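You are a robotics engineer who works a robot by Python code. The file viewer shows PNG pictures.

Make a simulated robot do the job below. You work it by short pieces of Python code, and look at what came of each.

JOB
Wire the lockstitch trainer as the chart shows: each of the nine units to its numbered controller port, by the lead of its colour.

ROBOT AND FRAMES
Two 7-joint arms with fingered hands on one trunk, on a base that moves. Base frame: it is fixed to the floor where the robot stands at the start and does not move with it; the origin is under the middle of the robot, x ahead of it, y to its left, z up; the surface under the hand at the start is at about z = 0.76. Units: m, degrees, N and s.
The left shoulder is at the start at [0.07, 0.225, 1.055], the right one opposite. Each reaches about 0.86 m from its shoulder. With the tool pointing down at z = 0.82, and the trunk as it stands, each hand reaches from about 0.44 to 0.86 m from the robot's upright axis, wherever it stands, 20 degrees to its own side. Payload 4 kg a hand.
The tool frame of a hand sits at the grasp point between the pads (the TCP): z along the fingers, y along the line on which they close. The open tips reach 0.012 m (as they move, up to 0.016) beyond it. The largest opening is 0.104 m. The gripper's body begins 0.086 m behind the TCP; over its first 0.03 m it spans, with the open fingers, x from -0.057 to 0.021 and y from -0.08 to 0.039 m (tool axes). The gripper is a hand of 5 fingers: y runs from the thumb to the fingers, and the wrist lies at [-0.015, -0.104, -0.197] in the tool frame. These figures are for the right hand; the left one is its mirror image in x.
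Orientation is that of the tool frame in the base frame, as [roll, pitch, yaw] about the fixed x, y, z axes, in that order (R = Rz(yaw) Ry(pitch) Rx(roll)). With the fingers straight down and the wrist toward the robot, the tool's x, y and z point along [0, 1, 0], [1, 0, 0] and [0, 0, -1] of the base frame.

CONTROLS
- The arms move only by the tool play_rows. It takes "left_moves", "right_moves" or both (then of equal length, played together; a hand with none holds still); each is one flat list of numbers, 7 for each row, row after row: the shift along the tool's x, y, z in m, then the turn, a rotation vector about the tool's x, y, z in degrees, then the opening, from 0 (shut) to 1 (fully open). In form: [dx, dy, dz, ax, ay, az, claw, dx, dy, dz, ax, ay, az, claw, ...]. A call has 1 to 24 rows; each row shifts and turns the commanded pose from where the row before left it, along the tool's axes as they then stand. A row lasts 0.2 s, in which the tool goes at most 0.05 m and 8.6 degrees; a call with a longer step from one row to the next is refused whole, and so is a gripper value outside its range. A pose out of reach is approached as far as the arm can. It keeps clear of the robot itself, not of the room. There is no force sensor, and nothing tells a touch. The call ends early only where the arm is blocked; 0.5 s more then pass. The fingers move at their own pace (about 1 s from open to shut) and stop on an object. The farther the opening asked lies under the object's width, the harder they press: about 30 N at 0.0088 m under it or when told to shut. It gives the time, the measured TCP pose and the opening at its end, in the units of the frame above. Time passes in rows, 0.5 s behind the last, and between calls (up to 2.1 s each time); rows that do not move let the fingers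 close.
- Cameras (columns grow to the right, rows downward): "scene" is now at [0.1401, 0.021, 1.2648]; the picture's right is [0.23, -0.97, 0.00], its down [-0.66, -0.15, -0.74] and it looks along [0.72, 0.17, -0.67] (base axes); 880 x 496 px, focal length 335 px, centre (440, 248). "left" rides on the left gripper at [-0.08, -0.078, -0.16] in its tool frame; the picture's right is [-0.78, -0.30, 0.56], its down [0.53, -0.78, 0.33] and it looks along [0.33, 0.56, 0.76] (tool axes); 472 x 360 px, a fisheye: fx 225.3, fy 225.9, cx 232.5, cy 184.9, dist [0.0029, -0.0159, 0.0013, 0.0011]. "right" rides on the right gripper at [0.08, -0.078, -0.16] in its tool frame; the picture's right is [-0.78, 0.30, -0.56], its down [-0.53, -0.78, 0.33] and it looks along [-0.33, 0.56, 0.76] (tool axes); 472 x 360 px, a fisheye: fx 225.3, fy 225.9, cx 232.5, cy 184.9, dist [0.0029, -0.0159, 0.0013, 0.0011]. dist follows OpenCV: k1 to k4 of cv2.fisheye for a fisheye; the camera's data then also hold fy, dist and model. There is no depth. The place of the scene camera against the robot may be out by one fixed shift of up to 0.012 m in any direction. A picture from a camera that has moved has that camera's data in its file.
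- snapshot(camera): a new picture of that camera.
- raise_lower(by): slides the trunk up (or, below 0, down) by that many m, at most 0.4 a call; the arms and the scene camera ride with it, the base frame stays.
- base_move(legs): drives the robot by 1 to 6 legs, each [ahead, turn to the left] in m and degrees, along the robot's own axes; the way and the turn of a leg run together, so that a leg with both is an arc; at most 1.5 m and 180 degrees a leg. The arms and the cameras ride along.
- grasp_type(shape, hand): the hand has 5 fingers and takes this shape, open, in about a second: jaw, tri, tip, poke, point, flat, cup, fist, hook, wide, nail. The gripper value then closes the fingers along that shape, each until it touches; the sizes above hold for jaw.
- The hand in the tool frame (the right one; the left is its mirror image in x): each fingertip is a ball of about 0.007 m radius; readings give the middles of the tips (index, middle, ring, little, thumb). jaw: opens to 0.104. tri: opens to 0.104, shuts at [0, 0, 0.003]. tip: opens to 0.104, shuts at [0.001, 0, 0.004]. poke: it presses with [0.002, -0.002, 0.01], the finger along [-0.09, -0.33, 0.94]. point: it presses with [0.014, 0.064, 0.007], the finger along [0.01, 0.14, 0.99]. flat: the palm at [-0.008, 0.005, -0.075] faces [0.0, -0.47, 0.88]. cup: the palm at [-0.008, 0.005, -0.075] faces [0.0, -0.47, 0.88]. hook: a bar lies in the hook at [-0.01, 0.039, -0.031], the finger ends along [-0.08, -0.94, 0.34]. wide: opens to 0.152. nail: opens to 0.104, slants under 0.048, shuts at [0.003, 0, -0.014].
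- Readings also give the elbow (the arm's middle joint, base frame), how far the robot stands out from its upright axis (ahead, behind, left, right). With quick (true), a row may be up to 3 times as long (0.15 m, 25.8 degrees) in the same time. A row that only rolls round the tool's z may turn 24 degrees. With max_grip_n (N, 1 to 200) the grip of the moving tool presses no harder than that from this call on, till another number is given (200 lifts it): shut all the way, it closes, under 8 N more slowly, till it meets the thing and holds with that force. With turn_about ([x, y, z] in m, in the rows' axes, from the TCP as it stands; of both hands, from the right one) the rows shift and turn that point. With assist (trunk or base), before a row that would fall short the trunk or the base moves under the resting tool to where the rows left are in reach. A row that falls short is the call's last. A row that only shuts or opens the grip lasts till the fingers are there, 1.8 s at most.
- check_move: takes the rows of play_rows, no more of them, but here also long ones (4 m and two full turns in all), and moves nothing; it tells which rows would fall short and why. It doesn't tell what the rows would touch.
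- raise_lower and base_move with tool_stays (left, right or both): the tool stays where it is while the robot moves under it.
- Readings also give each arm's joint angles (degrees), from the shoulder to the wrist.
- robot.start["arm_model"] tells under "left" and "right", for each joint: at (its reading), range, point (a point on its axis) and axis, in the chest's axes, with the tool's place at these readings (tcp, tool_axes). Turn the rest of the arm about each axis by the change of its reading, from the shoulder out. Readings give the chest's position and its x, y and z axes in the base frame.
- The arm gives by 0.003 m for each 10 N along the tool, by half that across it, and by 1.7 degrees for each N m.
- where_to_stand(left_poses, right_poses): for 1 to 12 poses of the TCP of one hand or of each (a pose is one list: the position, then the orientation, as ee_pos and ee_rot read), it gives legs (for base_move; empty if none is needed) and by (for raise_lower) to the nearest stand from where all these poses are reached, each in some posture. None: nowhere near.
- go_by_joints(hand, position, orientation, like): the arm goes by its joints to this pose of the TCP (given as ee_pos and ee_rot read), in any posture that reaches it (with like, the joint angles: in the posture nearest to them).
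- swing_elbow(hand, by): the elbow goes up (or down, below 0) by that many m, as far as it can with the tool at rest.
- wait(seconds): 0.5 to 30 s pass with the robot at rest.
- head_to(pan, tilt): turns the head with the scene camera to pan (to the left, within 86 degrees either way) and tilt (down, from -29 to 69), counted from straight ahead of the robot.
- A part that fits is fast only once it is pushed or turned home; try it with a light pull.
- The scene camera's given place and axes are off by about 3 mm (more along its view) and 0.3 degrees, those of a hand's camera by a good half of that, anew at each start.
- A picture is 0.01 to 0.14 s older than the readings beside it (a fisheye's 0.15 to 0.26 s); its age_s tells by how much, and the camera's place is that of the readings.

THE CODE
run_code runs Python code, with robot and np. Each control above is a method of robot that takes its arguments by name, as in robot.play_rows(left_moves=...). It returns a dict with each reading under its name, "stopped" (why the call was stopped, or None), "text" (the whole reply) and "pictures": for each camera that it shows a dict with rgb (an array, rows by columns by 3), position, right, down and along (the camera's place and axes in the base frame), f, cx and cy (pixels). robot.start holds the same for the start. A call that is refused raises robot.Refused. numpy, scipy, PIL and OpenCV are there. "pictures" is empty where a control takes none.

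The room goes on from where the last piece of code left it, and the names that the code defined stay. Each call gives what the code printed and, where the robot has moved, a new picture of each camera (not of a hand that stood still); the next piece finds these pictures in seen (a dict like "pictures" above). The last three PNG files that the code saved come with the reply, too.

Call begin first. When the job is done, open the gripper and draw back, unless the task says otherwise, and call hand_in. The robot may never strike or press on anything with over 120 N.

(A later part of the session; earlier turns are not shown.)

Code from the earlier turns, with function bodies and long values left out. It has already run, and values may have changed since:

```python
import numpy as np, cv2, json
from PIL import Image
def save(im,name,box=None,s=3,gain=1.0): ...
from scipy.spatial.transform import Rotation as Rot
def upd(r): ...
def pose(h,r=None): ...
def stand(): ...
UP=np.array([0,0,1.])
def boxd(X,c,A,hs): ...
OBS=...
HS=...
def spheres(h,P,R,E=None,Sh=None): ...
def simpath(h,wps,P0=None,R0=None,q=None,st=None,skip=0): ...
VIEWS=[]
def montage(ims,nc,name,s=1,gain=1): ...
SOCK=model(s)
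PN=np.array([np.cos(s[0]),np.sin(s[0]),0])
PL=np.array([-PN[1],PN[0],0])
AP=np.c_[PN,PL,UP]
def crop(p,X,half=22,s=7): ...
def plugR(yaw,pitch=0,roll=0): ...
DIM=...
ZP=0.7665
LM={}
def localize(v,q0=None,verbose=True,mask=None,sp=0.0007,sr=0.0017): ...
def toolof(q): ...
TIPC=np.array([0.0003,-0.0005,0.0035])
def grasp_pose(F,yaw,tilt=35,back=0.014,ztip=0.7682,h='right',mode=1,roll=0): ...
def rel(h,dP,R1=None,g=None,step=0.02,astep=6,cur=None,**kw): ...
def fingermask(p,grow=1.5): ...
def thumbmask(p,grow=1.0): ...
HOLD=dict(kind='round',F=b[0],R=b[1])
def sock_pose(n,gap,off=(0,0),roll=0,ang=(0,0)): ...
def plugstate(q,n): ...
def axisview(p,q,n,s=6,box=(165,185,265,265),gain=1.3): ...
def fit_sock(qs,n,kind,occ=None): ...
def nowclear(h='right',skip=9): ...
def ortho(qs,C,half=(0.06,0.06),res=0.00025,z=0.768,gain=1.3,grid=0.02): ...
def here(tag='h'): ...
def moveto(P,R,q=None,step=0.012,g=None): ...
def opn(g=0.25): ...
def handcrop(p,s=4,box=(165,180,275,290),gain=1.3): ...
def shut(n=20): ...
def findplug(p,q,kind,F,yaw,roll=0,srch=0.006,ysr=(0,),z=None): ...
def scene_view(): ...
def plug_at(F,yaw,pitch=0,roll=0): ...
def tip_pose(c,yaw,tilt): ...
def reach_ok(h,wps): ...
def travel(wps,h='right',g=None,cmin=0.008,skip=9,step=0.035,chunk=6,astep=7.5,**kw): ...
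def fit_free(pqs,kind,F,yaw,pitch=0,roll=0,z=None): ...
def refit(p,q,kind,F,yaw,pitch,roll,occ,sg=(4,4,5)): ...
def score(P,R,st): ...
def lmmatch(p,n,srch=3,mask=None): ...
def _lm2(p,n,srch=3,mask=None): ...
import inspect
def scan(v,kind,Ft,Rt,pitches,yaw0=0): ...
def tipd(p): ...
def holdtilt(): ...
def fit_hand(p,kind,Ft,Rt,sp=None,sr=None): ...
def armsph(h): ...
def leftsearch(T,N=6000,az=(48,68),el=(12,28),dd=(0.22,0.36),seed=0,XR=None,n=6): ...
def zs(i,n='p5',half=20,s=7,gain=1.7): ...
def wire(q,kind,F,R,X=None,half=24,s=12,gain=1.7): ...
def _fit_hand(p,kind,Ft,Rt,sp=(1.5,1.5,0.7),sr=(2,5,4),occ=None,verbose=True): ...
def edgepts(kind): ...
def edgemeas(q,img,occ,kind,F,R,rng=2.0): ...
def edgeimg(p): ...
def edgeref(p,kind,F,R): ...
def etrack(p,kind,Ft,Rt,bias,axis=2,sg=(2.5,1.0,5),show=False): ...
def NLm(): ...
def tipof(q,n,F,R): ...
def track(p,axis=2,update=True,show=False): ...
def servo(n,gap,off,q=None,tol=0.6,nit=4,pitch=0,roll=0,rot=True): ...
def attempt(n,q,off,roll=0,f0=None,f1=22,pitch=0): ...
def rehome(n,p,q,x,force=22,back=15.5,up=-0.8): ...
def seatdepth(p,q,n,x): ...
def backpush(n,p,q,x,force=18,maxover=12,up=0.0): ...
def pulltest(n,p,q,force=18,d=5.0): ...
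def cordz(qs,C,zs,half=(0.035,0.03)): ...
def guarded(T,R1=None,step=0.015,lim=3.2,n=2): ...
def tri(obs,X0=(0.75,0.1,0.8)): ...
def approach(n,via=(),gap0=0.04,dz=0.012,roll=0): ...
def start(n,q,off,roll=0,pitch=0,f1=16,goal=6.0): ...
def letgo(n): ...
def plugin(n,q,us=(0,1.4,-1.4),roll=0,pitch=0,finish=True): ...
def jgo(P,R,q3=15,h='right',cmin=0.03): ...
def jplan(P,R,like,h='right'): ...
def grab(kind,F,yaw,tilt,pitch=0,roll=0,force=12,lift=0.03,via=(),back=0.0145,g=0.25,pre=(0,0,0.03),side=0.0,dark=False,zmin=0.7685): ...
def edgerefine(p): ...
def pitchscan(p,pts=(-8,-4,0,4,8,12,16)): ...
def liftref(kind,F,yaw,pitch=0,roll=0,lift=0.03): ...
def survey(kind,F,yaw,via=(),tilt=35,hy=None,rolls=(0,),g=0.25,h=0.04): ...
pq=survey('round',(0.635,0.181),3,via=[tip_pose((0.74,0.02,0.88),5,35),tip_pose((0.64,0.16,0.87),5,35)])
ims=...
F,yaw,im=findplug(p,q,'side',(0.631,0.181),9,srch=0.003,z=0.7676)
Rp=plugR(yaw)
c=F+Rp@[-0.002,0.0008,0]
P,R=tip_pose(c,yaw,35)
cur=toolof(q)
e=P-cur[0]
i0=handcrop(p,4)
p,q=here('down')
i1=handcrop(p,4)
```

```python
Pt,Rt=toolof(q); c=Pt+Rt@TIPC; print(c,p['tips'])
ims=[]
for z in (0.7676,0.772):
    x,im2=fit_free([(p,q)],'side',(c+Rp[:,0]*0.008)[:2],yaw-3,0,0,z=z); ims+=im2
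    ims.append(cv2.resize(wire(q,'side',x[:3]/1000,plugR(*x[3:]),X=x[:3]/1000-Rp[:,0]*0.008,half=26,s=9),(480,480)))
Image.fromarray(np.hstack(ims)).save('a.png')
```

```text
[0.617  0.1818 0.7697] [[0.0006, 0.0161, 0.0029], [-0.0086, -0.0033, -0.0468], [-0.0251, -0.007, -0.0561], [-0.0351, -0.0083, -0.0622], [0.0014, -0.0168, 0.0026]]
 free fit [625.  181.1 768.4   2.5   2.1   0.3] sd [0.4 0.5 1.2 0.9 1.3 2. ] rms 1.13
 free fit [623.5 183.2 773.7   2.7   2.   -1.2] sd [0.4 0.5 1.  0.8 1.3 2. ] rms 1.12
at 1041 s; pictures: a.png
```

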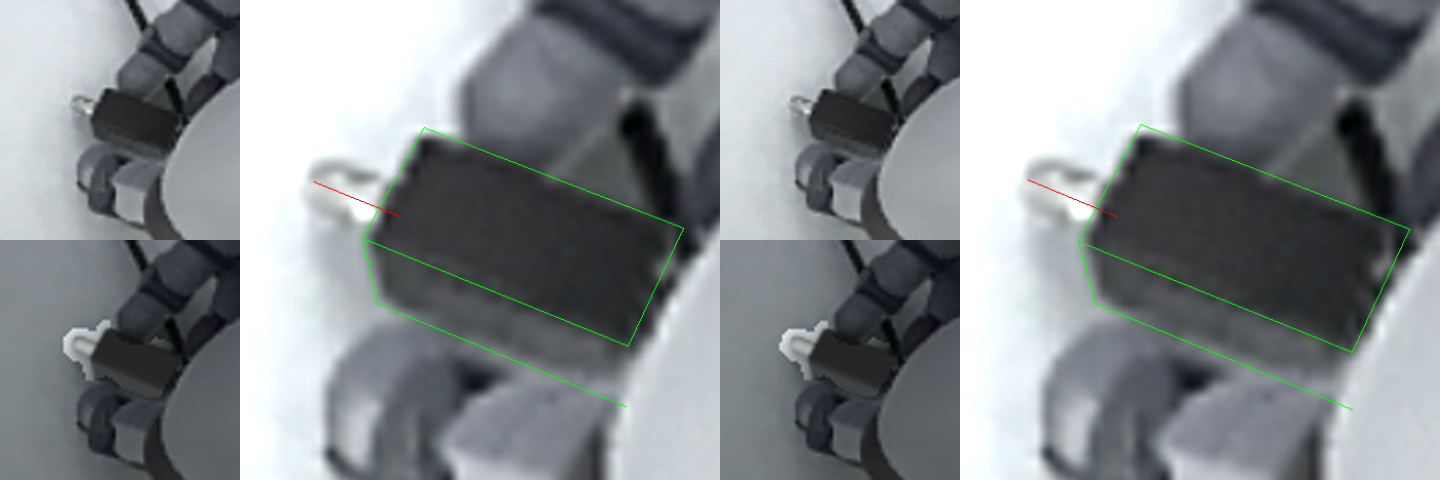

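```python
F=np.array([0.625,0.181,0.7676]); yaw=2.5; Rp=plugR(yaw); c=F+Rp@[-0.0135,0,0]; c[2]=0.7688
opn(0.21); moveto(*tip_pose(c,yaw,35),q,0.004); p,q=here('down')
F,yaw,im=refit(p,q,'side',F,yaw,0,0,fingermask(p)); print(np.round((toolof(q)[0]+toolof(q)[1]@TIPC-F)@plugR(yaw)*1000,1))
HOLD.update(dark=True,f0=12); shut(12); p,q=liftref('side',F,yaw)
```

```text
refit [618.9 180.1   6.3] rms 1.39
[-7.2  0.8  2.5]
 shut w 0.005 tips [0.0006 0.0105 0.005 ] [ 0.0005 -0.013   0.0028]
 refit [618.9 180.7   7.5] rms 1.3
 tips rel. plug [[-7.6, -11.1, 1.1], [-6.9, 11.7, 3.1]]
 in hand d [-0.7  0.2 -0.  -0.2  0.2  3. ] sd [0.1 0.1 0.1 0.5 0.3 0.4] rms 1.94
 edge refine [ 0.  -0.1  0.7] 0.26
 bias [-0.4 -0.3 -0.6  0.   0. ]
 hold F [ 4.8 -2.   9.3] tilt 35.4
at 1048 s; pictures: scene, right, a.png
```

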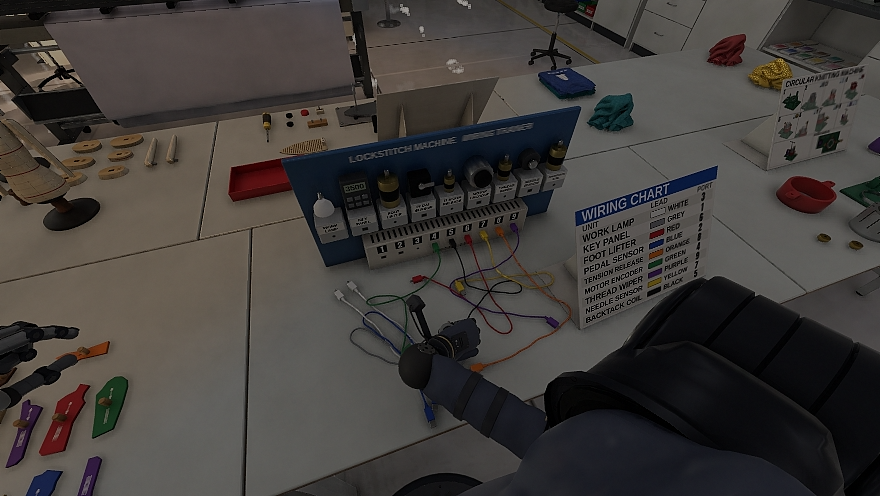

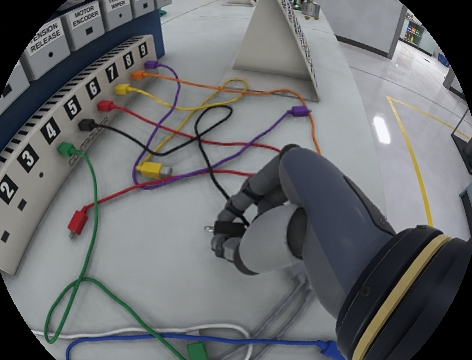

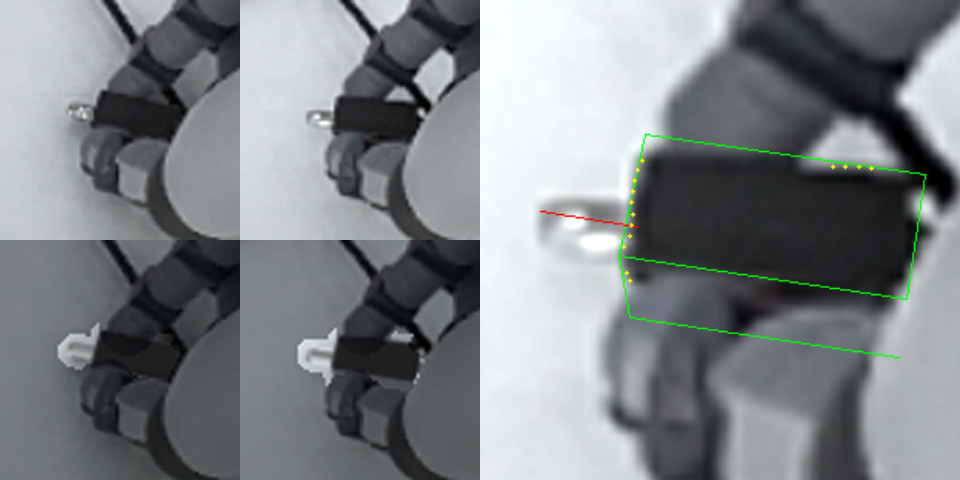

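```python
def putdown(F,yaw,via=(),z=None,g=0.25):
    zc=0.7602+DIM[HOLD['kind']][2]/2000 if z is None else z
    travel(list(via)+[plug_at((F[0],F[1],zc+0.03),yaw),plug_at((F[0],F[1],zc+0.008),yaw)],step=0.02); p,q=here('pd')
    moveto(*plug_at((F[0],F[1],zc),yaw),q,0.005); opn(g); upd(robot.wait(seconds=0.4))
    rel('right',UP*0.022,step=0.01); rel('right',UP*0.012-plugR(yaw)[:,0]*0.028,step=0.015); p,q=here('pd')
    Image.fromarray(ortho([q],np.r_[F[:2],0]-plugR(yaw)[:,0]*0.015,(0.055,0.055),0.0002)).save('b.png'); return p,q
p,q=putdown((0.705,0.228),58,via=[plug_at((0.66,0.21,0.81),30)])
```

```text
travel err [ 0.3  0.7 -2. ] q [-4, 29, -28, 94, -24, -52, 123] clear (0.038, 'table', 9)
Traceback (most recent call last):
  File "code189", line 7, in <module>
    p,q=putdown((0.705,0.228),58,via=[plug_at((0.66,0.21,0.81),30)])
        ~~~~~~~^^^^^^^^^^^^^^^^^^^^^^^^^^^^^^^^^^^^^^^^^^^^^^^^^^^^^
  File "code189", line 4, in putdown
    moveto(*plug_at((F[0],F[1],zc),yaw),q,0.005); opn(g); upd(robot.wait(seconds=0.4))
                                                              ~~~~~~~~~~^^^^^^^^^^^^^
Refused: 0.4 is not a number from 0.5 to 30
at 1053 s; pictures: scene, right
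```

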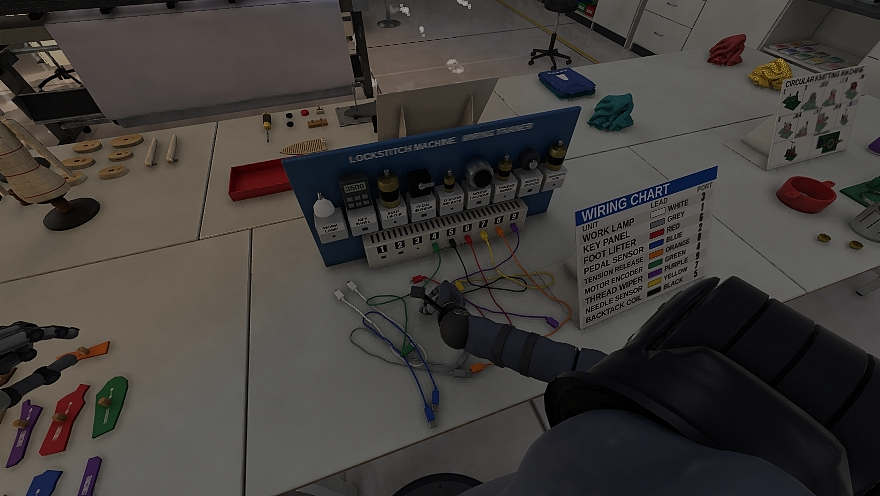

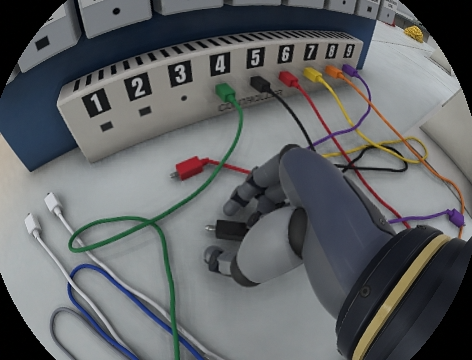

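```python
def putdown(F,yaw,via=(),z=None,g=0.25):
    zc=0.7602+DIM[HOLD['kind']][2]/2000 if z is None else z
    travel(list(via)+[plug_at((F[0],F[1],zc+0.03),yaw),plug_at((F[0],F[1],zc+0.008),yaw)],step=0.02); p,q=here('pd')
    moveto(*plug_at((F[0],F[1],zc),yaw),q,0.005); opn(g); return backoff(F,yaw)
def backoff(F,yaw):
    p1,q1=here('pd'); rel('right',UP*0.022,step=0.01); rel('right',UP*0.012-plugR(yaw)[:,0]*0.028,step=0.015); p,q=here('pd')
    Image.fromarray(ortho([q],np.r_[F[:2],0]-plugR(yaw)[:,0]*0.015,(0.055,0.055),0.0002)).save('b.png'); return [(p1,q1),(p,q)]
pq=backoff((0.705,0.228),58); p,q=pq[1]; ims=[]
for k,z in (('side',0.7675),('round',ZP)):
    F,yaw,im=findplug(p,q,k,(0.705,0.226),62,srch=0.003,z=z); x,im2=fit_free([pq[1]],k,F,yaw,z=z); ims+=[im]+im2
montage(ims,4,'a.png')
```

```text
plug [705.3 226.2  59.8] sd [0.13 0.11 0.39] rms 1.05
 free fit [706.  226.  765.6  59.    1.7   0.6] sd [0.4 0.1 0.8 0.7 1.6 1.5] rms 1.05
 plug [705.8 226.5  59.7] sd [0.13 0.1  0.37] rms 1.4
 free fit [707.5 226.1 762.2  59.8   0.1  -8.5] sd [0.3 0.1 0.7 0.7 1.6 1.4] rms 1.2
at 1056 s; pictures: scene, right, b.png, a.png
```

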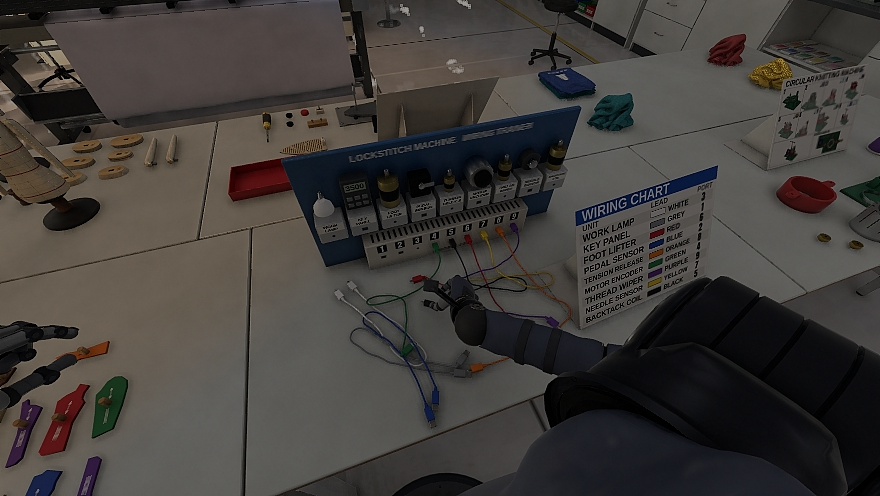

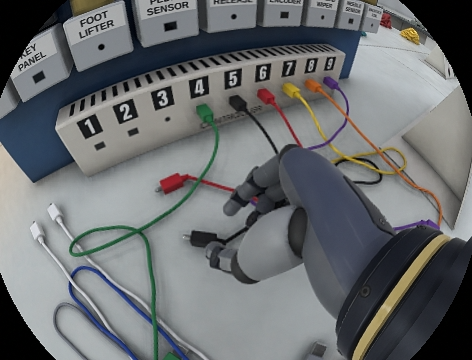

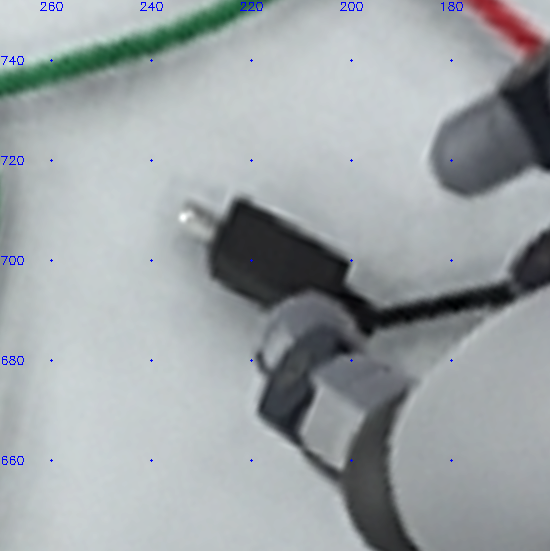

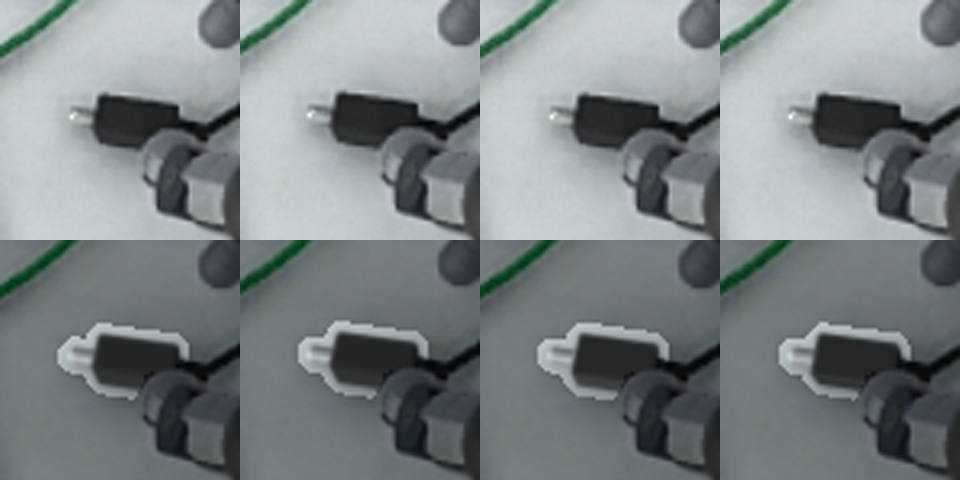

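```python
r_=grab('side',np.array([0.7053,0.2262,0.7675]),59.8,31,dark=True,g=0.23,pre=(0,0,0.025))
w=[plug_at((0.73,0.19,0.87),45),plug_at((0.78,0.05,0.935),15),plug_at((0.82,-0.10,0.945),5),sock_pose('u9',0.04),sock_pose('u9',-0.012)]
print(reach_ok('right',w)); print(simpath('right',w,skip=9)); print(simpath('right',w[:4],skip=0))
```

```text
travel err [ 0.5 -0.7  0.1] q [-3, 38, -31, 97, -14, -49, 114] clear (0.053, 'table', 9)
 refit [705.  225.8  59.9] rms 1.12
 off [0.4 0.4 1. ]
 shut w 0.0103 tips [0.0006 0.0109 0.004 ] [ 0.0008 -0.0125  0.0024]
 refit [705.4 224.7  59.6] rms 1.33
 tips rel. plug [[-13.2, -11.2, 1.2], [-13.9, 12.2, 2.7]]
 in hand d [ 0.  -0.2 -0.   0.   0.1  1.7] sd [0.1 0.1 0.1 0.5 0.3 0.3] rms 1.33
 edge refine [-0.1  0.1 -0.3] 0.21
 bias [-0.5 -0.3 -0.7 -0.3 -0.4]
 hold F [11.3 -0.6 11.8] tilt 30.8
(True, 'every row is in reach\nright ')
{'ok': np.True_, 'margin': 23, 'jump': 8, 'clear': (-0.004, 'chart', 11), 'q': array([ 16.,  49.,   0.,  66.,   5., -65., 110.])}
{'ok': np.True_, 'margin': 23, 'jump': 7, 'clear': (-0.004, 'chart', 11), 'q': array([ -0.,  52.,   7.,  79.,   9., -68., 115.])}
at 1063 s; pictures: scene, right, b.png, a.png
```

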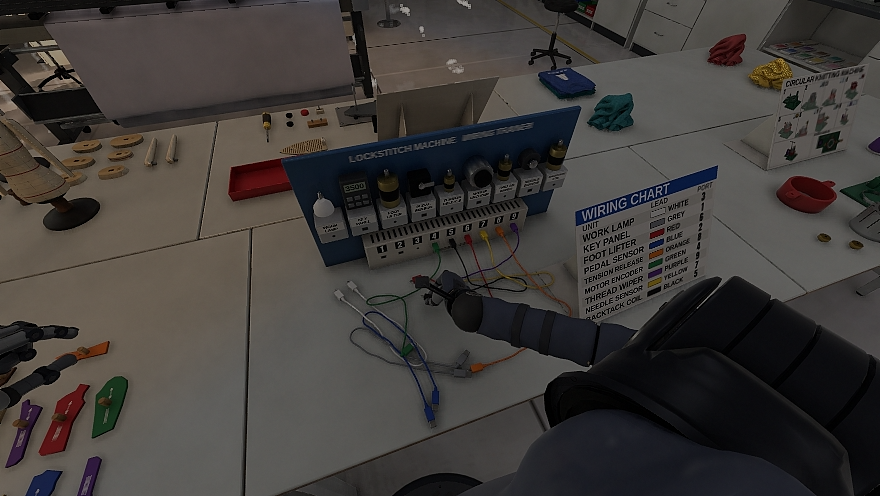

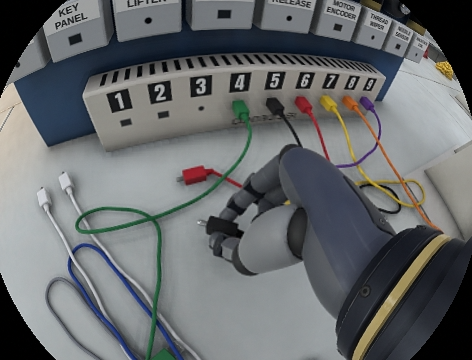

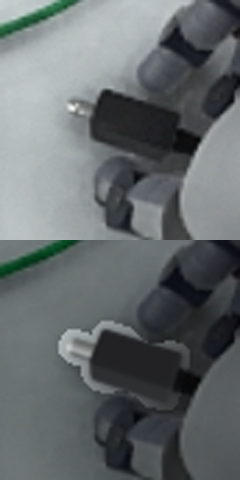

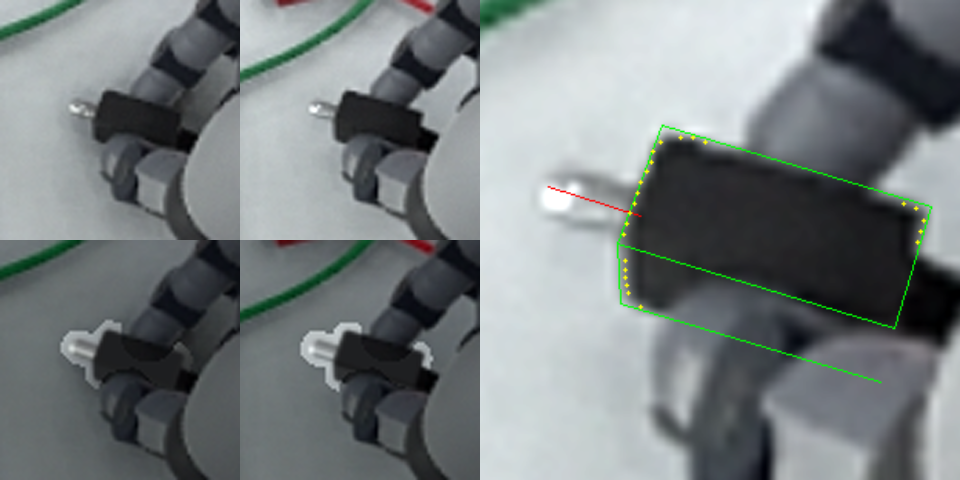

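```python
print(np.round(HS,3))
def allclear(P,R,skip=0):
    X,rad=spheres('right',P,R); o={}
    for n,(c,A,hs) in OBS.items():
        d=boxd(X,c,A,hs)-rad; d[:skip]=9
        if d.min()<0.06: o[n]=(round(float(d.min()),3),int(d.argmin()))
    return o
for F_,y_ in [((0.78,0.05,0.935),15),((0.80,0.0,0.97),10),((0.81,-0.05,0.98),5),((0.82,-0.10,0.98),5),((0.83,-0.15,0.97),5),((0.84,-0.18,0.96),5)]: print(F_,allclear(*plug_at(F_,y_)))
for g in (0.04,0.03,0.016,0.005,-0.01): print(g,allclear(*sock_pose('u9',g)))
for g in (0.04,0.03,0.016,0.005,-0.01): print('u8',g,allclear(*sock_pose('u8',g)))
for g in (0.04,0.03,0.016,0.005,-0.01): print('u7',g,allclear(*sock_pose('u7',g)))
```

```text
[[ 0.     0.017  0.003  0.008]
 [ 0.    -0.018  0.003  0.008]
 [ 0.003  0.035 -0.03   0.011]
 [ 0.006  0.03  -0.07   0.016]
 [ 0.    -0.035 -0.03   0.012]
 [ 0.003 -0.045 -0.07   0.02 ]
 [-0.012  0.025 -0.022  0.01 ]
 [-0.028  0.02  -0.026  0.009]
 [-0.046  0.016 -0.038  0.009]
 [-0.04   0.01  -0.075  0.018]
 [-0.015 -0.01  -0.1    0.04 ]
 [-0.015 -0.06  -0.14   0.042]
 [-0.015 -0.104 -0.197  0.048]
 [ 0.085 -0.087 -0.172  0.022]
 [ 0.04  -0.08  -0.16   0.015]]
(0.78, 0.05, 0.935) {}
(0.8, 0.0, 0.97) {'chart': (0.051, 9)}
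(0.81, -0.05, 0.98) {'chart': (0.02, 9)}
(0.82, -0.1, 0.98) {'chart': (0.017, 9)}
(0.83, -0.15, 0.97) {'units': (0.056, 1), 'chart': (0.016, 10)}
(0.84, -0.18, 0.96) {'units': (0.049, 1), 'chart': (0.016, 10)}
0.04 {'units': (0.052, 1), 'chart': (-0.004, 11)}
0.03 {'units': (0.042, 1), 'chart': (0.005, 11)}
0.016 {'units': (0.028, 1), 'chart': (0.018, 11)}
0.005 {'units': (0.017, 1), 'chart': (0.029, 11)}
-0.01 {'units': (0.002, 1), 'board': (0.048, 1), 'chart': (0.041, 12)}
u8 0.04 {'units': (0.052, 1), 'chart': (0.008, 11)}
u8 0.03 {'units': (0.042, 1), 'chart': (0.016, 11)}
u8 0.016 {'units': (0.028, 1), 'chart': (0.027, 11)}
u8 0.005 {'units': (0.017, 1), 'chart': (0.037, 11)}
u8 -0.01 {'units': (0.002, 1), 'board': (0.048, 1), 'chart': (0.051, 11)}
u7 0.04 {'units': (0.052, 1), 'chart': (0.038, 10)}
u7 0.03 {'units': (0.042, 1), 'chart': (0.045, 10)}
u7 0.016 {'units': (0.028, 1), 'chart': (0.056, 10)}
u7 0.005 {'units': (0.017, 1)}
u7 -0.01 {'units': (0.002, 1), 'board': (0.048, 1)}
at 1063 s; pictures: none, as the robot has not moved
```

```python
def release(n,neutral=0.002):
    if neutral: rel('right',PN*neutral)
    opn(0.24); upd(robot.wait(seconds=0.5))
    if n in ('u8','u9'):
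        rel('right',-PN*0.008+UP*0.022,step=0.01); rel('right',-PN*0.018+UP*0.012,step=0.015)
    else:
        rel('right',-PN*0.010+UP*0.02,step=0.01); rel('right',-PN*0.045+UP*0.01,step=0.025)
    p,q=here('after_'+n)
    x,ims=fit_sock([q],n,HOLD['kind'],[fingermask(p)])
    Image.fromarray(np.hstack([np.clip(crop(q,SOCK[n]-PN*0.015,48,5)*1.25,0,255).astype(np.uint8),ims[0]])).save('a.png'); return p,q
def approachU(n,via=(),dl=0.12):
    P,R=sock_pose(n,0.024); P1,_=sock_pose(n,0.018); P2,_=sock_pose(n,0.014)
    w=list(via)+[(P+PL*dl+UP*0.035,R),(P1+UP*0.025,R),(P2,R)]; print(simpath('right',w,skip=9))
    travel(w[:-2],step=0.025); travel(w[-2:],step=0.015,chunk=3)
    p,q=here('pre'); F,R,inf,im=track(p,show=True); print(inf); plugstate(q,n); pitchscan(p)
    Image.fromarray(np.hstack([axisview(p,q,n,4,(160,170,280,290)),cv2.resize(im,(480,480))])).save('a.png'); return p,q
p,q=approachU('u9',via=[plug_at((0.73,0.19,0.87),45),plug_at((0.78,0.05,0.945),15)],dl=0.15)
qs=scene_view(); save(qs['rgb'],'b.png',(430,110,700,330),4,1.6)
```

```text
{'ok': np.True_, 'margin': 22, 'jump': 7, 'clear': (0.02, 'chart', 11), 'q': array([  8.,  55.,  -3.,  73.,  11., -66., 117.])}
 travel err [0.6 0.9 0.3] q [12, 43, -4, 94, -1, -90, 119] clear (0.053, 'chart', 10)
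 travel err [ 1.2 -0.7 -0.8] q [8, 50, 4, 73, 6, -66, 111] clear (0.019, 'chart', 15)
{'slip': [0.8, 0.2], 'pitchup': np.float64(-0.0), 'yaw': np.float64(-5.5), 'rms': 0.16, 'n': 25, 'skew': 1.4}
 tip in/left/up [-13.2  -3.1   0.4] yaw/pitch/roll [-5.3 -0.1  0. ]
-8: yaw -8.5 rms 0.59 | -4: yaw -6.9 rms 0.32 | 0: yaw -5.5 rms 0.16 | 4: yaw -3.7 rms 0.23 | 8: yaw -1.9 rms 0.42 | 12: yaw -0.0 rms 0.60 | 16: yaw 1.9 rms 0.73
 loc sc n 23 shift [-0.8 -0.6  0. ] [0.04 0.03 0.04] sd [1.05 1.29 0.92] res 0.03
at 1073 s; pictures: scene, right, a.png, b.png
```

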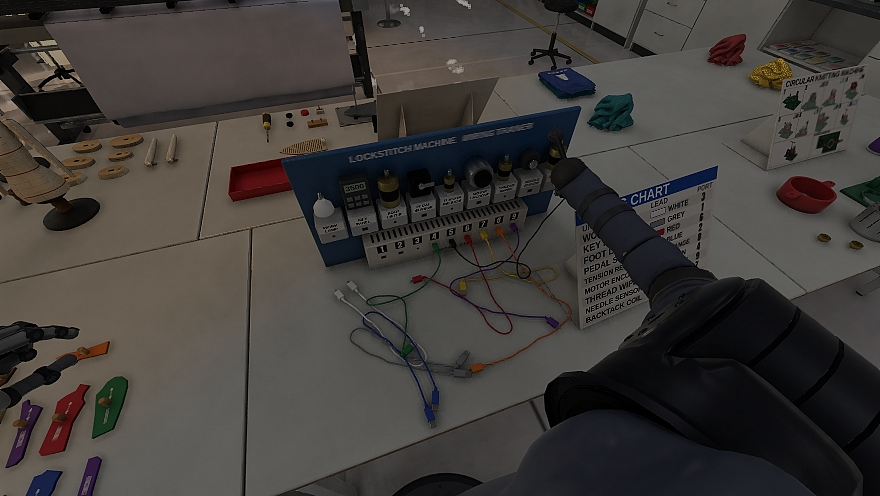

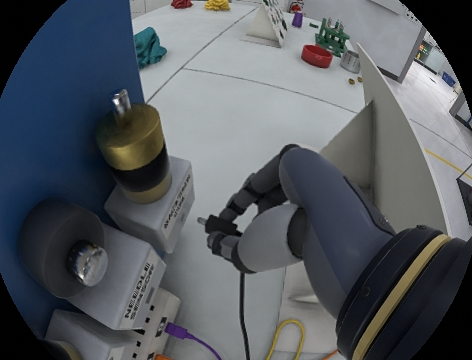

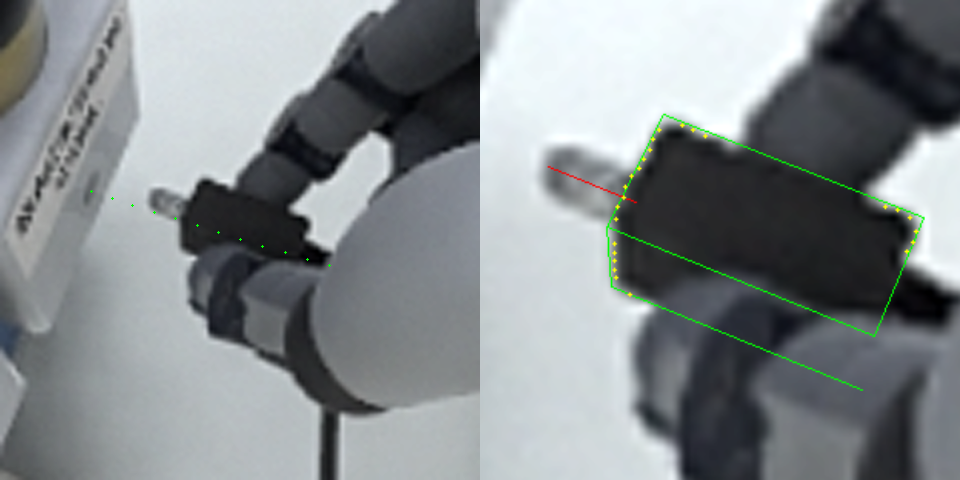

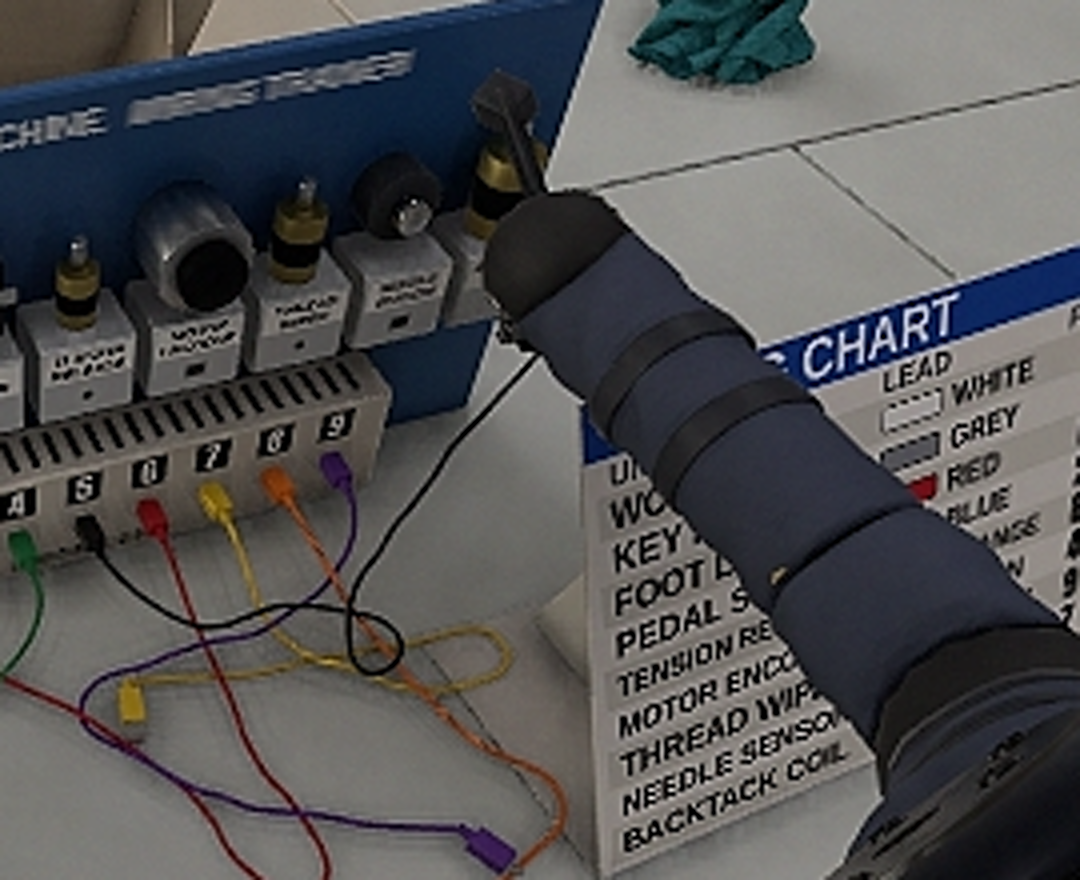

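```python
q=localize(p,mask=fingermask(p).astype(np.uint8))
print([(n,round(e[2],2)) for n in LM for e in [lmmatch(q,n,1,fingermask(p).astype(np.uint8))] if e is not None])
print([ (v['tag'],np.round(v['loc']['dx'][:3]*1000,1).tolist()) for v in VIEWS[-8:] if 'loc' in v])
Image.fromarray(axisview(p,q,'u9',10,(120,160,230,260),1.5)).save('a.png')
```

```text
loc pre n 5 shift [-1.  -0.8  0.5] [-0.04  0.02 -0.04] sd [0.26 0.24 0.33] res 0.08
[('t8', np.float64(0.9)), ('u8', np.float64(0.98)), ('d9', np.float64(0.96)), ('t9', np.float64(0.87)), ('u9', np.float64(0.88))]
[('pd', [1.0, -0.4, -0.4]), ('pd', [0.4, -0.2, 0.5]), ('h', [-0.4, -0.5, -0.2]), ('down', [1.5, -0.5, -0.6]), ('closed', [0.2, 0.4, 0.0]), ('lift', [0.2, 0.7, 0.4]), ('pre', [-1.0, -0.8, 0.5]), ('sc', [-0.8, -0.6, 0.0])]
at 1073 s; pictures: a.png
```

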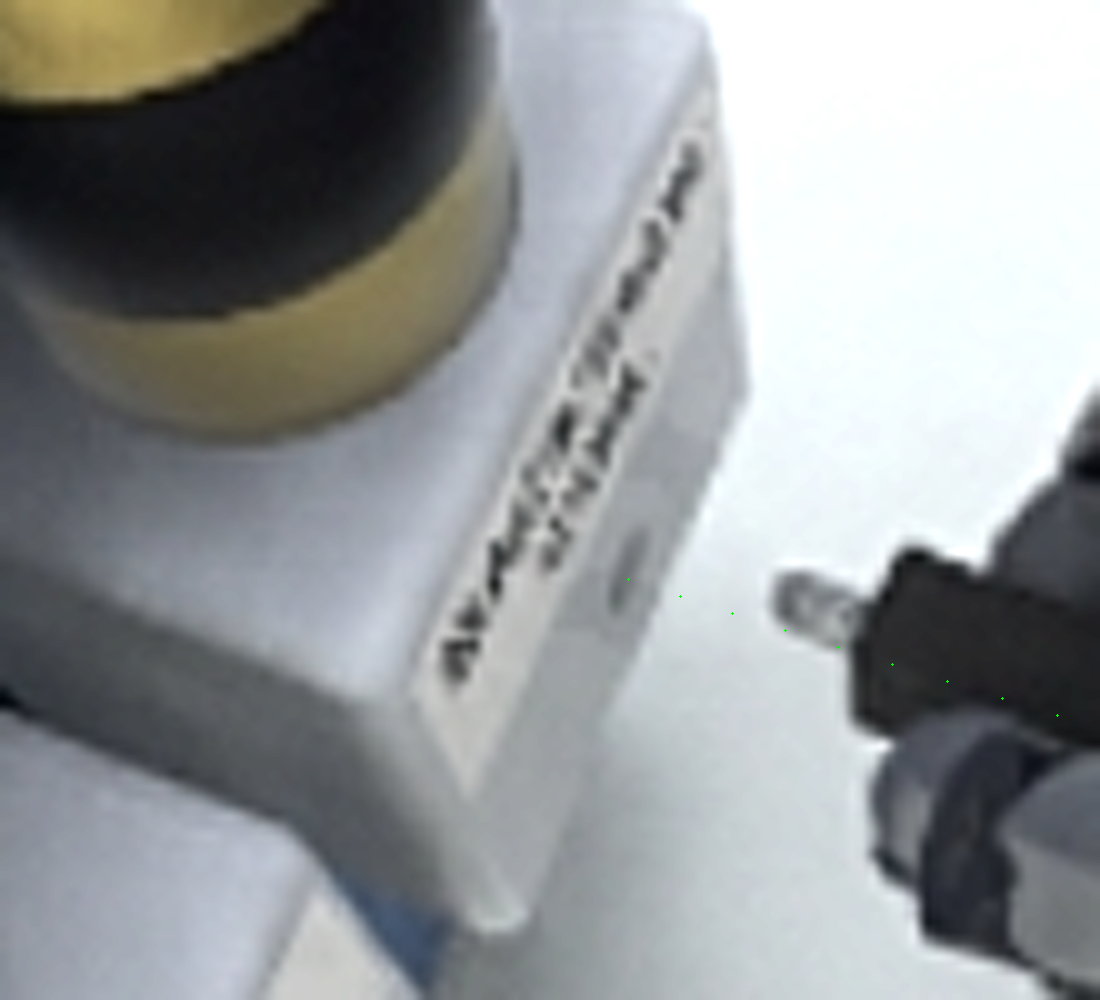

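```python
src=inspect.getsource(_lm2).replace('D@PN<0.12*dist','D@PN<0.09*dist').replace('if c<0.85','if c<0.78'); exec(src)
src=inspect.getsource(localize).replace("q['dx']=x","q['dx']=x; q['n']=len(M)"); exec(src)
_ps=plugstate
def servo(n,gap,off,q=None,tol=0.6,nit=4,pitch=0,roll=0,rot=True):
    for i in range(nit+1):
        if q is None: p,q=here('adj')
        else: p=VIEWS[-1]
        F,R,inf,_=track(p); e=tipof(q,n,F,R); er=np.array([-gap,off[0],off[1]])-e
        P1,R1=sock_pose(n,gap/1000,np.array(off)/1000,roll,(0,pitch)); cur=toolof(q); da=np.degrees(Rot.from_matrix(R1@cur[1].T).magnitude())
        dorot=rot and da>3.0 and i<2
        if i==nit or (np.linalg.norm(er[1:])<tol and abs(er[0])<1.3 and not dorot): break
        if dorot: rel('right',P1-cur[0],R1,cur=cur,step=0.01)
        else: rel('right',AP@er/1000*0.9,step=0.01)
        q=None
    print('  servo tip',np.round(e,1),'ang %.1f'%da,'lm',q.get('n'),{k:(float(v) if np.isscalar(v) else v) for k,v in inf.items()},nowclear('right')); return p,q,e
r_=plugin('u9',q,us=((-0.2,0),(-0.8,-1.4),(0.4,1.4)),finish=False)
```

```text
try (-0.2, 0)
Traceback (most recent call last):
  File "code195", line 8, in servo
    F,R,inf,_=track(p); e=tipof(q,n,F,R); er=np.array([-gap,off[0],off[1]])-e
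              ~~~~~^^^
  File "code148", line 6, in track
    F,R,x,rms,nw,im=etrack(p,HOLD['kind'],HOLD['F'],HOLD['R'],HOLD['bias'],axis,show=show)
                    ~~~~~~^^^^^^^^^^^^^^^^^^^^^^^^^^^^^^^^^^^^^^^^^^^^^^^^^^^^^^^^^^^^^^^^
  File "code147", line 27, in etrack
    q=intool(p); img=edgeimg(p); occ=fingermask(p,0.5); piv=np.array([-0.014,0,0.002]); X,T,G=edgepts(kind); x=np.zeros(3)
  File "code33", line 10, in intool
    t,Rc=CIT[p['cam']]; return withpose(p,t,Rc)
         ~~~^^^^^^^^^^
KeyError: 'scene'
at 1073 s; pictures: none, as the robot has not moved
```

```python
p,q=here('pre')
r_=plugin('u9',q,us=((-0.2,0),(-0.8,-1.4),(0.4,1.4)),finish=False)
```

```text
try (-0.2, 0)
  servo tip [-4.7 -0.1  0.6] ang 0.4 lm 6 {'slip': [0.8, 0.2], 'pitchup': -0.0, 'yaw': -5.4, 'rms': 0.17, 'n': 27.0, 'skew': 2.4} (0.021, 'chart', 15)
  servo tip [-1.9 -0.4 -0.2] ang 2.4 lm 4 {'slip': [0.4, 0.2], 'pitchup': 0.0, 'yaw': -3.0, 'rms': 0.18, 'n': 26.0, 'skew': 1.4} (0.02, 'chart', 15)
  in 0:0.0/0.0(0.3,-0.0)y-3 2:1.5/0.9(-0.4,0.0)y-2 4:2.2/1.5(-0.7,-0.6)y-3 6:3.6/2.8(-0.6,-0.6)y-1 9:4.7/3.2(-0.4,-0.3)y0 11:6.4/4.2(-0.3,0.3)y2 14:7.3/4.5(-0.3,0.6)y2 17:7.5/4.5(-0.4,1.0)y3 {'slip': [-2.5, -1.0], 'pitchup': np.float64(0.0), 'yaw': np.float64(2.7), 'rms': 0.25, 'n': 23, 'skew': 1.4}
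 free in socket [-3.7 -0.6  0.   0.5]
RESULT u9 started
at 1086 s; pictures: scene, right, c.png, a.png
```

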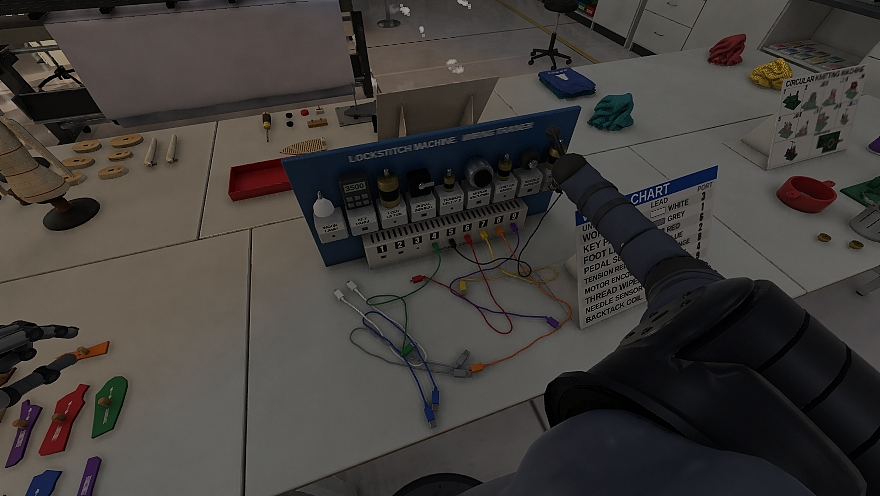

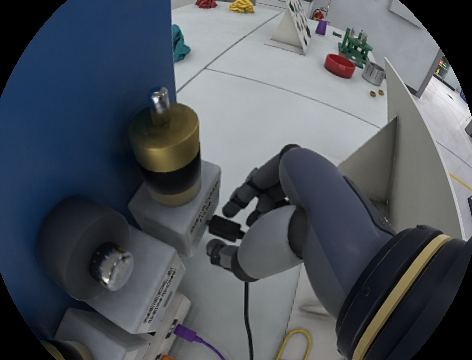

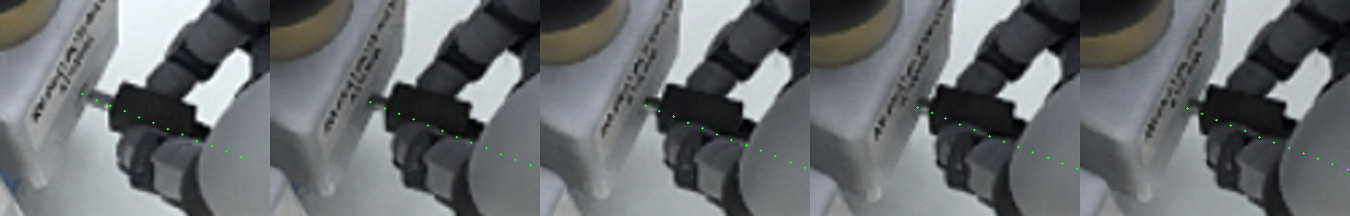

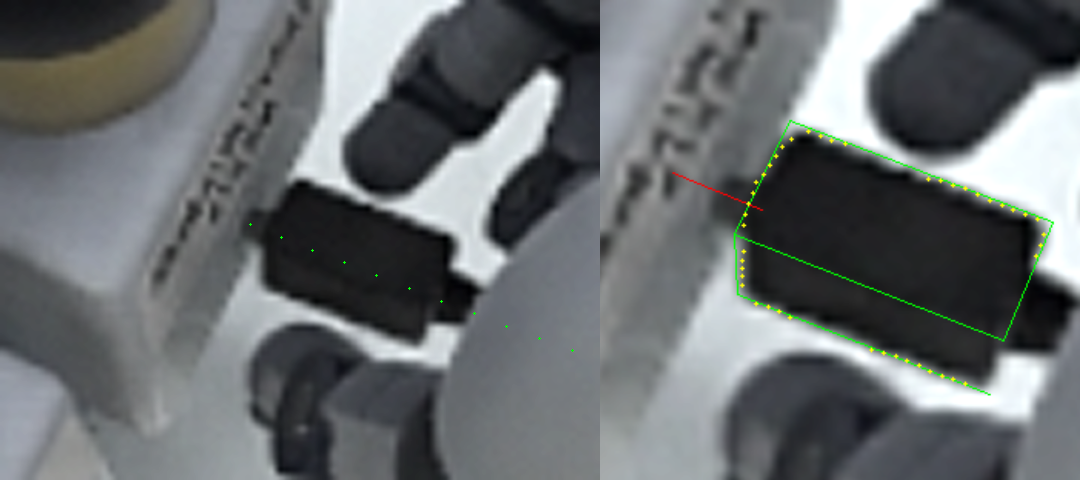

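```python
p,q,x=r_; p,q,x=backpush('u9',p,q,x); print(nowclear('right'))
if x[0]>-1.2: print(pulltest('u9',p,q),nowclear('right'))
```

```text
shut w 0.0 tips [0.001  0.005  0.0039] [ 0.0002 -0.0117  0.0039]
  cmd -35.5 hand [-37.7  -2.    0.6] plug [-3.9 -0.3  0.   0.1] tips [ 0.  15.8  0.5]
  cmd -33.3 hand [-37.1  -1.1   0.9] plug [-3.9 -0.2  0.  -0.6] tips [ 3.9 14.7  1.8]
  cmd -31.1 hand [-36.3  -0.9  -0.4] plug [-3.8  0.   0.  -1.6] tips [ 2.6 14.7  1.9]
  cmd -28.9 hand [-32.4  -0.9   0.8] plug [ 0.3 -0.3  0.  -1.5] tips [ 2.6 14.7  1.9]
  cmd -26.7 hand [-32.4  -1.6   0.5] plug [ 0.3 -0.3  0.  -0.4] tips [ 2.7 14.2  1.7]
 seated u9 body front in/left/up [0.8 0.  0.4] ang [-0.  -1.5 -0.8] rms 1.91
(0.015, 'chart', 11)
 shut w 0.0087 tips [0.0026 0.0101 0.0035] [ 0.0007 -0.0114  0.0027]
 pull: before 0.4 under pull 0.3, hand -18.5 (cmd -20.8)
 seated u9 body front in/left/up [ 0.7 -0.2 -0.1] ang [ 1.5 -1.2 -0.9] rms 1.76
True (0.026, 'chart', 11)
at 1111 s; pictures: scene, right, b.png, a.png
```

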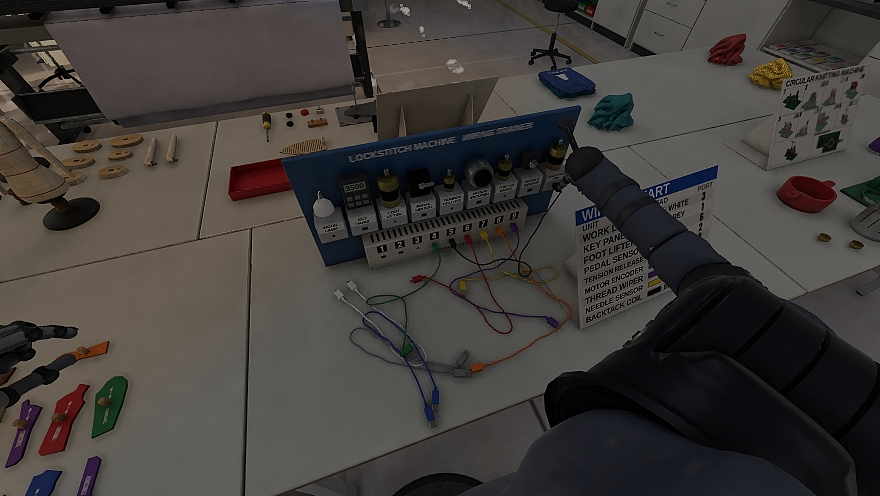

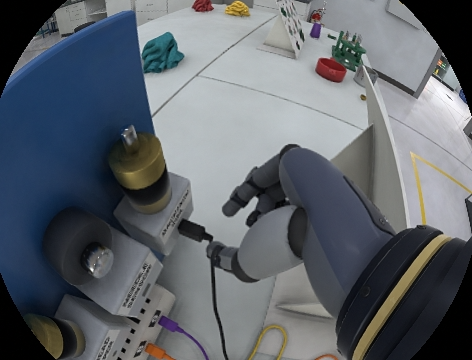

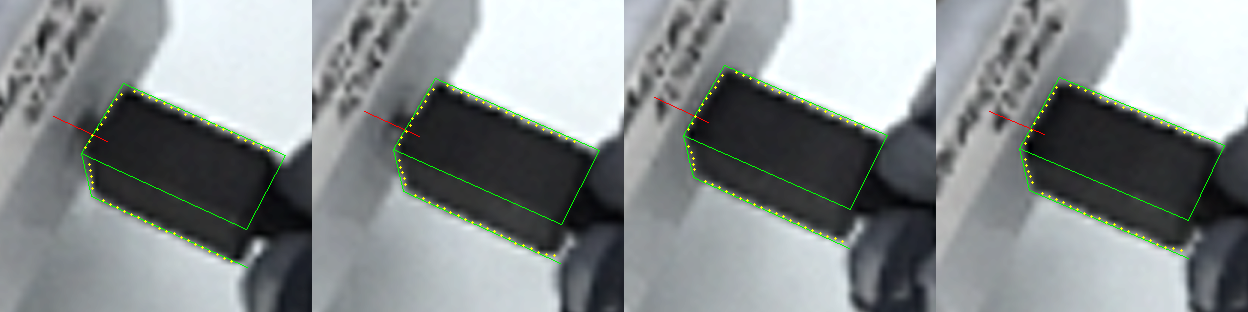

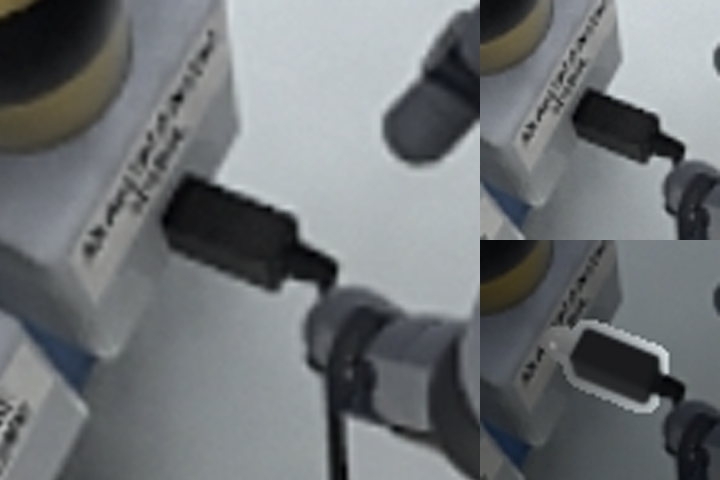

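```python
def leaveU(dl=0.13):
    P,R=pose('right'); travel([(P+UP*0.01+PN*0.004,R),(P+UP*0.01+PL*dl,R)],step=0.025)
leaveU(0.16)
pq=survey('rect',(0.735,0.122),185,hy=5,tilt=25,via=[tip_pose((0.76,0.10,0.93),5,30)],h=0.055)
for t in (-25,-15,-5,5,15):
    print(t,[ (y,round(score(*grasp_pose((0.70,0.21,ZP),y,t,mode=-1),stand()))) for y in (185,150,120,110,100,90,80)])
```

```text
travel err [-0.1  1.3  0.3] q [10, 46, -5, 97, 2, -88, 117] clear (0.04, 'chart', 10)
 travel err [-1.3 -0.7 -1.2] q [3, 24, -26, 103, -21, -103, 136] clear (0.111, 'table', 9)
 travel err [-1.2 -0.6  2.1] q [1, 28, -23, 101, -17, -98, 136] clear (0.1, 'table', 9)
-25 [(185, 24), (150, 13), (120, 5), (110, -99), (100, -99), (90, -99), (80, -99)]
-15 [(185, 21), (150, 11), (120, 9), (110, 1), (100, -99), (90, -99), (80, -99)]
-5 [(185, 18), (150, 11), (120, 10), (110, 5), (100, 2), (90, 1), (80, 3)]
5 [(185, 20), (150, 13), (120, 4), (110, 3), (100, 4), (90, 8), (80, 13)]
15 [(185, 18), (150, -5), (120, -99), (110, -8), (100, 1), (90, 5), (80, 13)]
at 1118 s; pictures: scene, right, b.png
```

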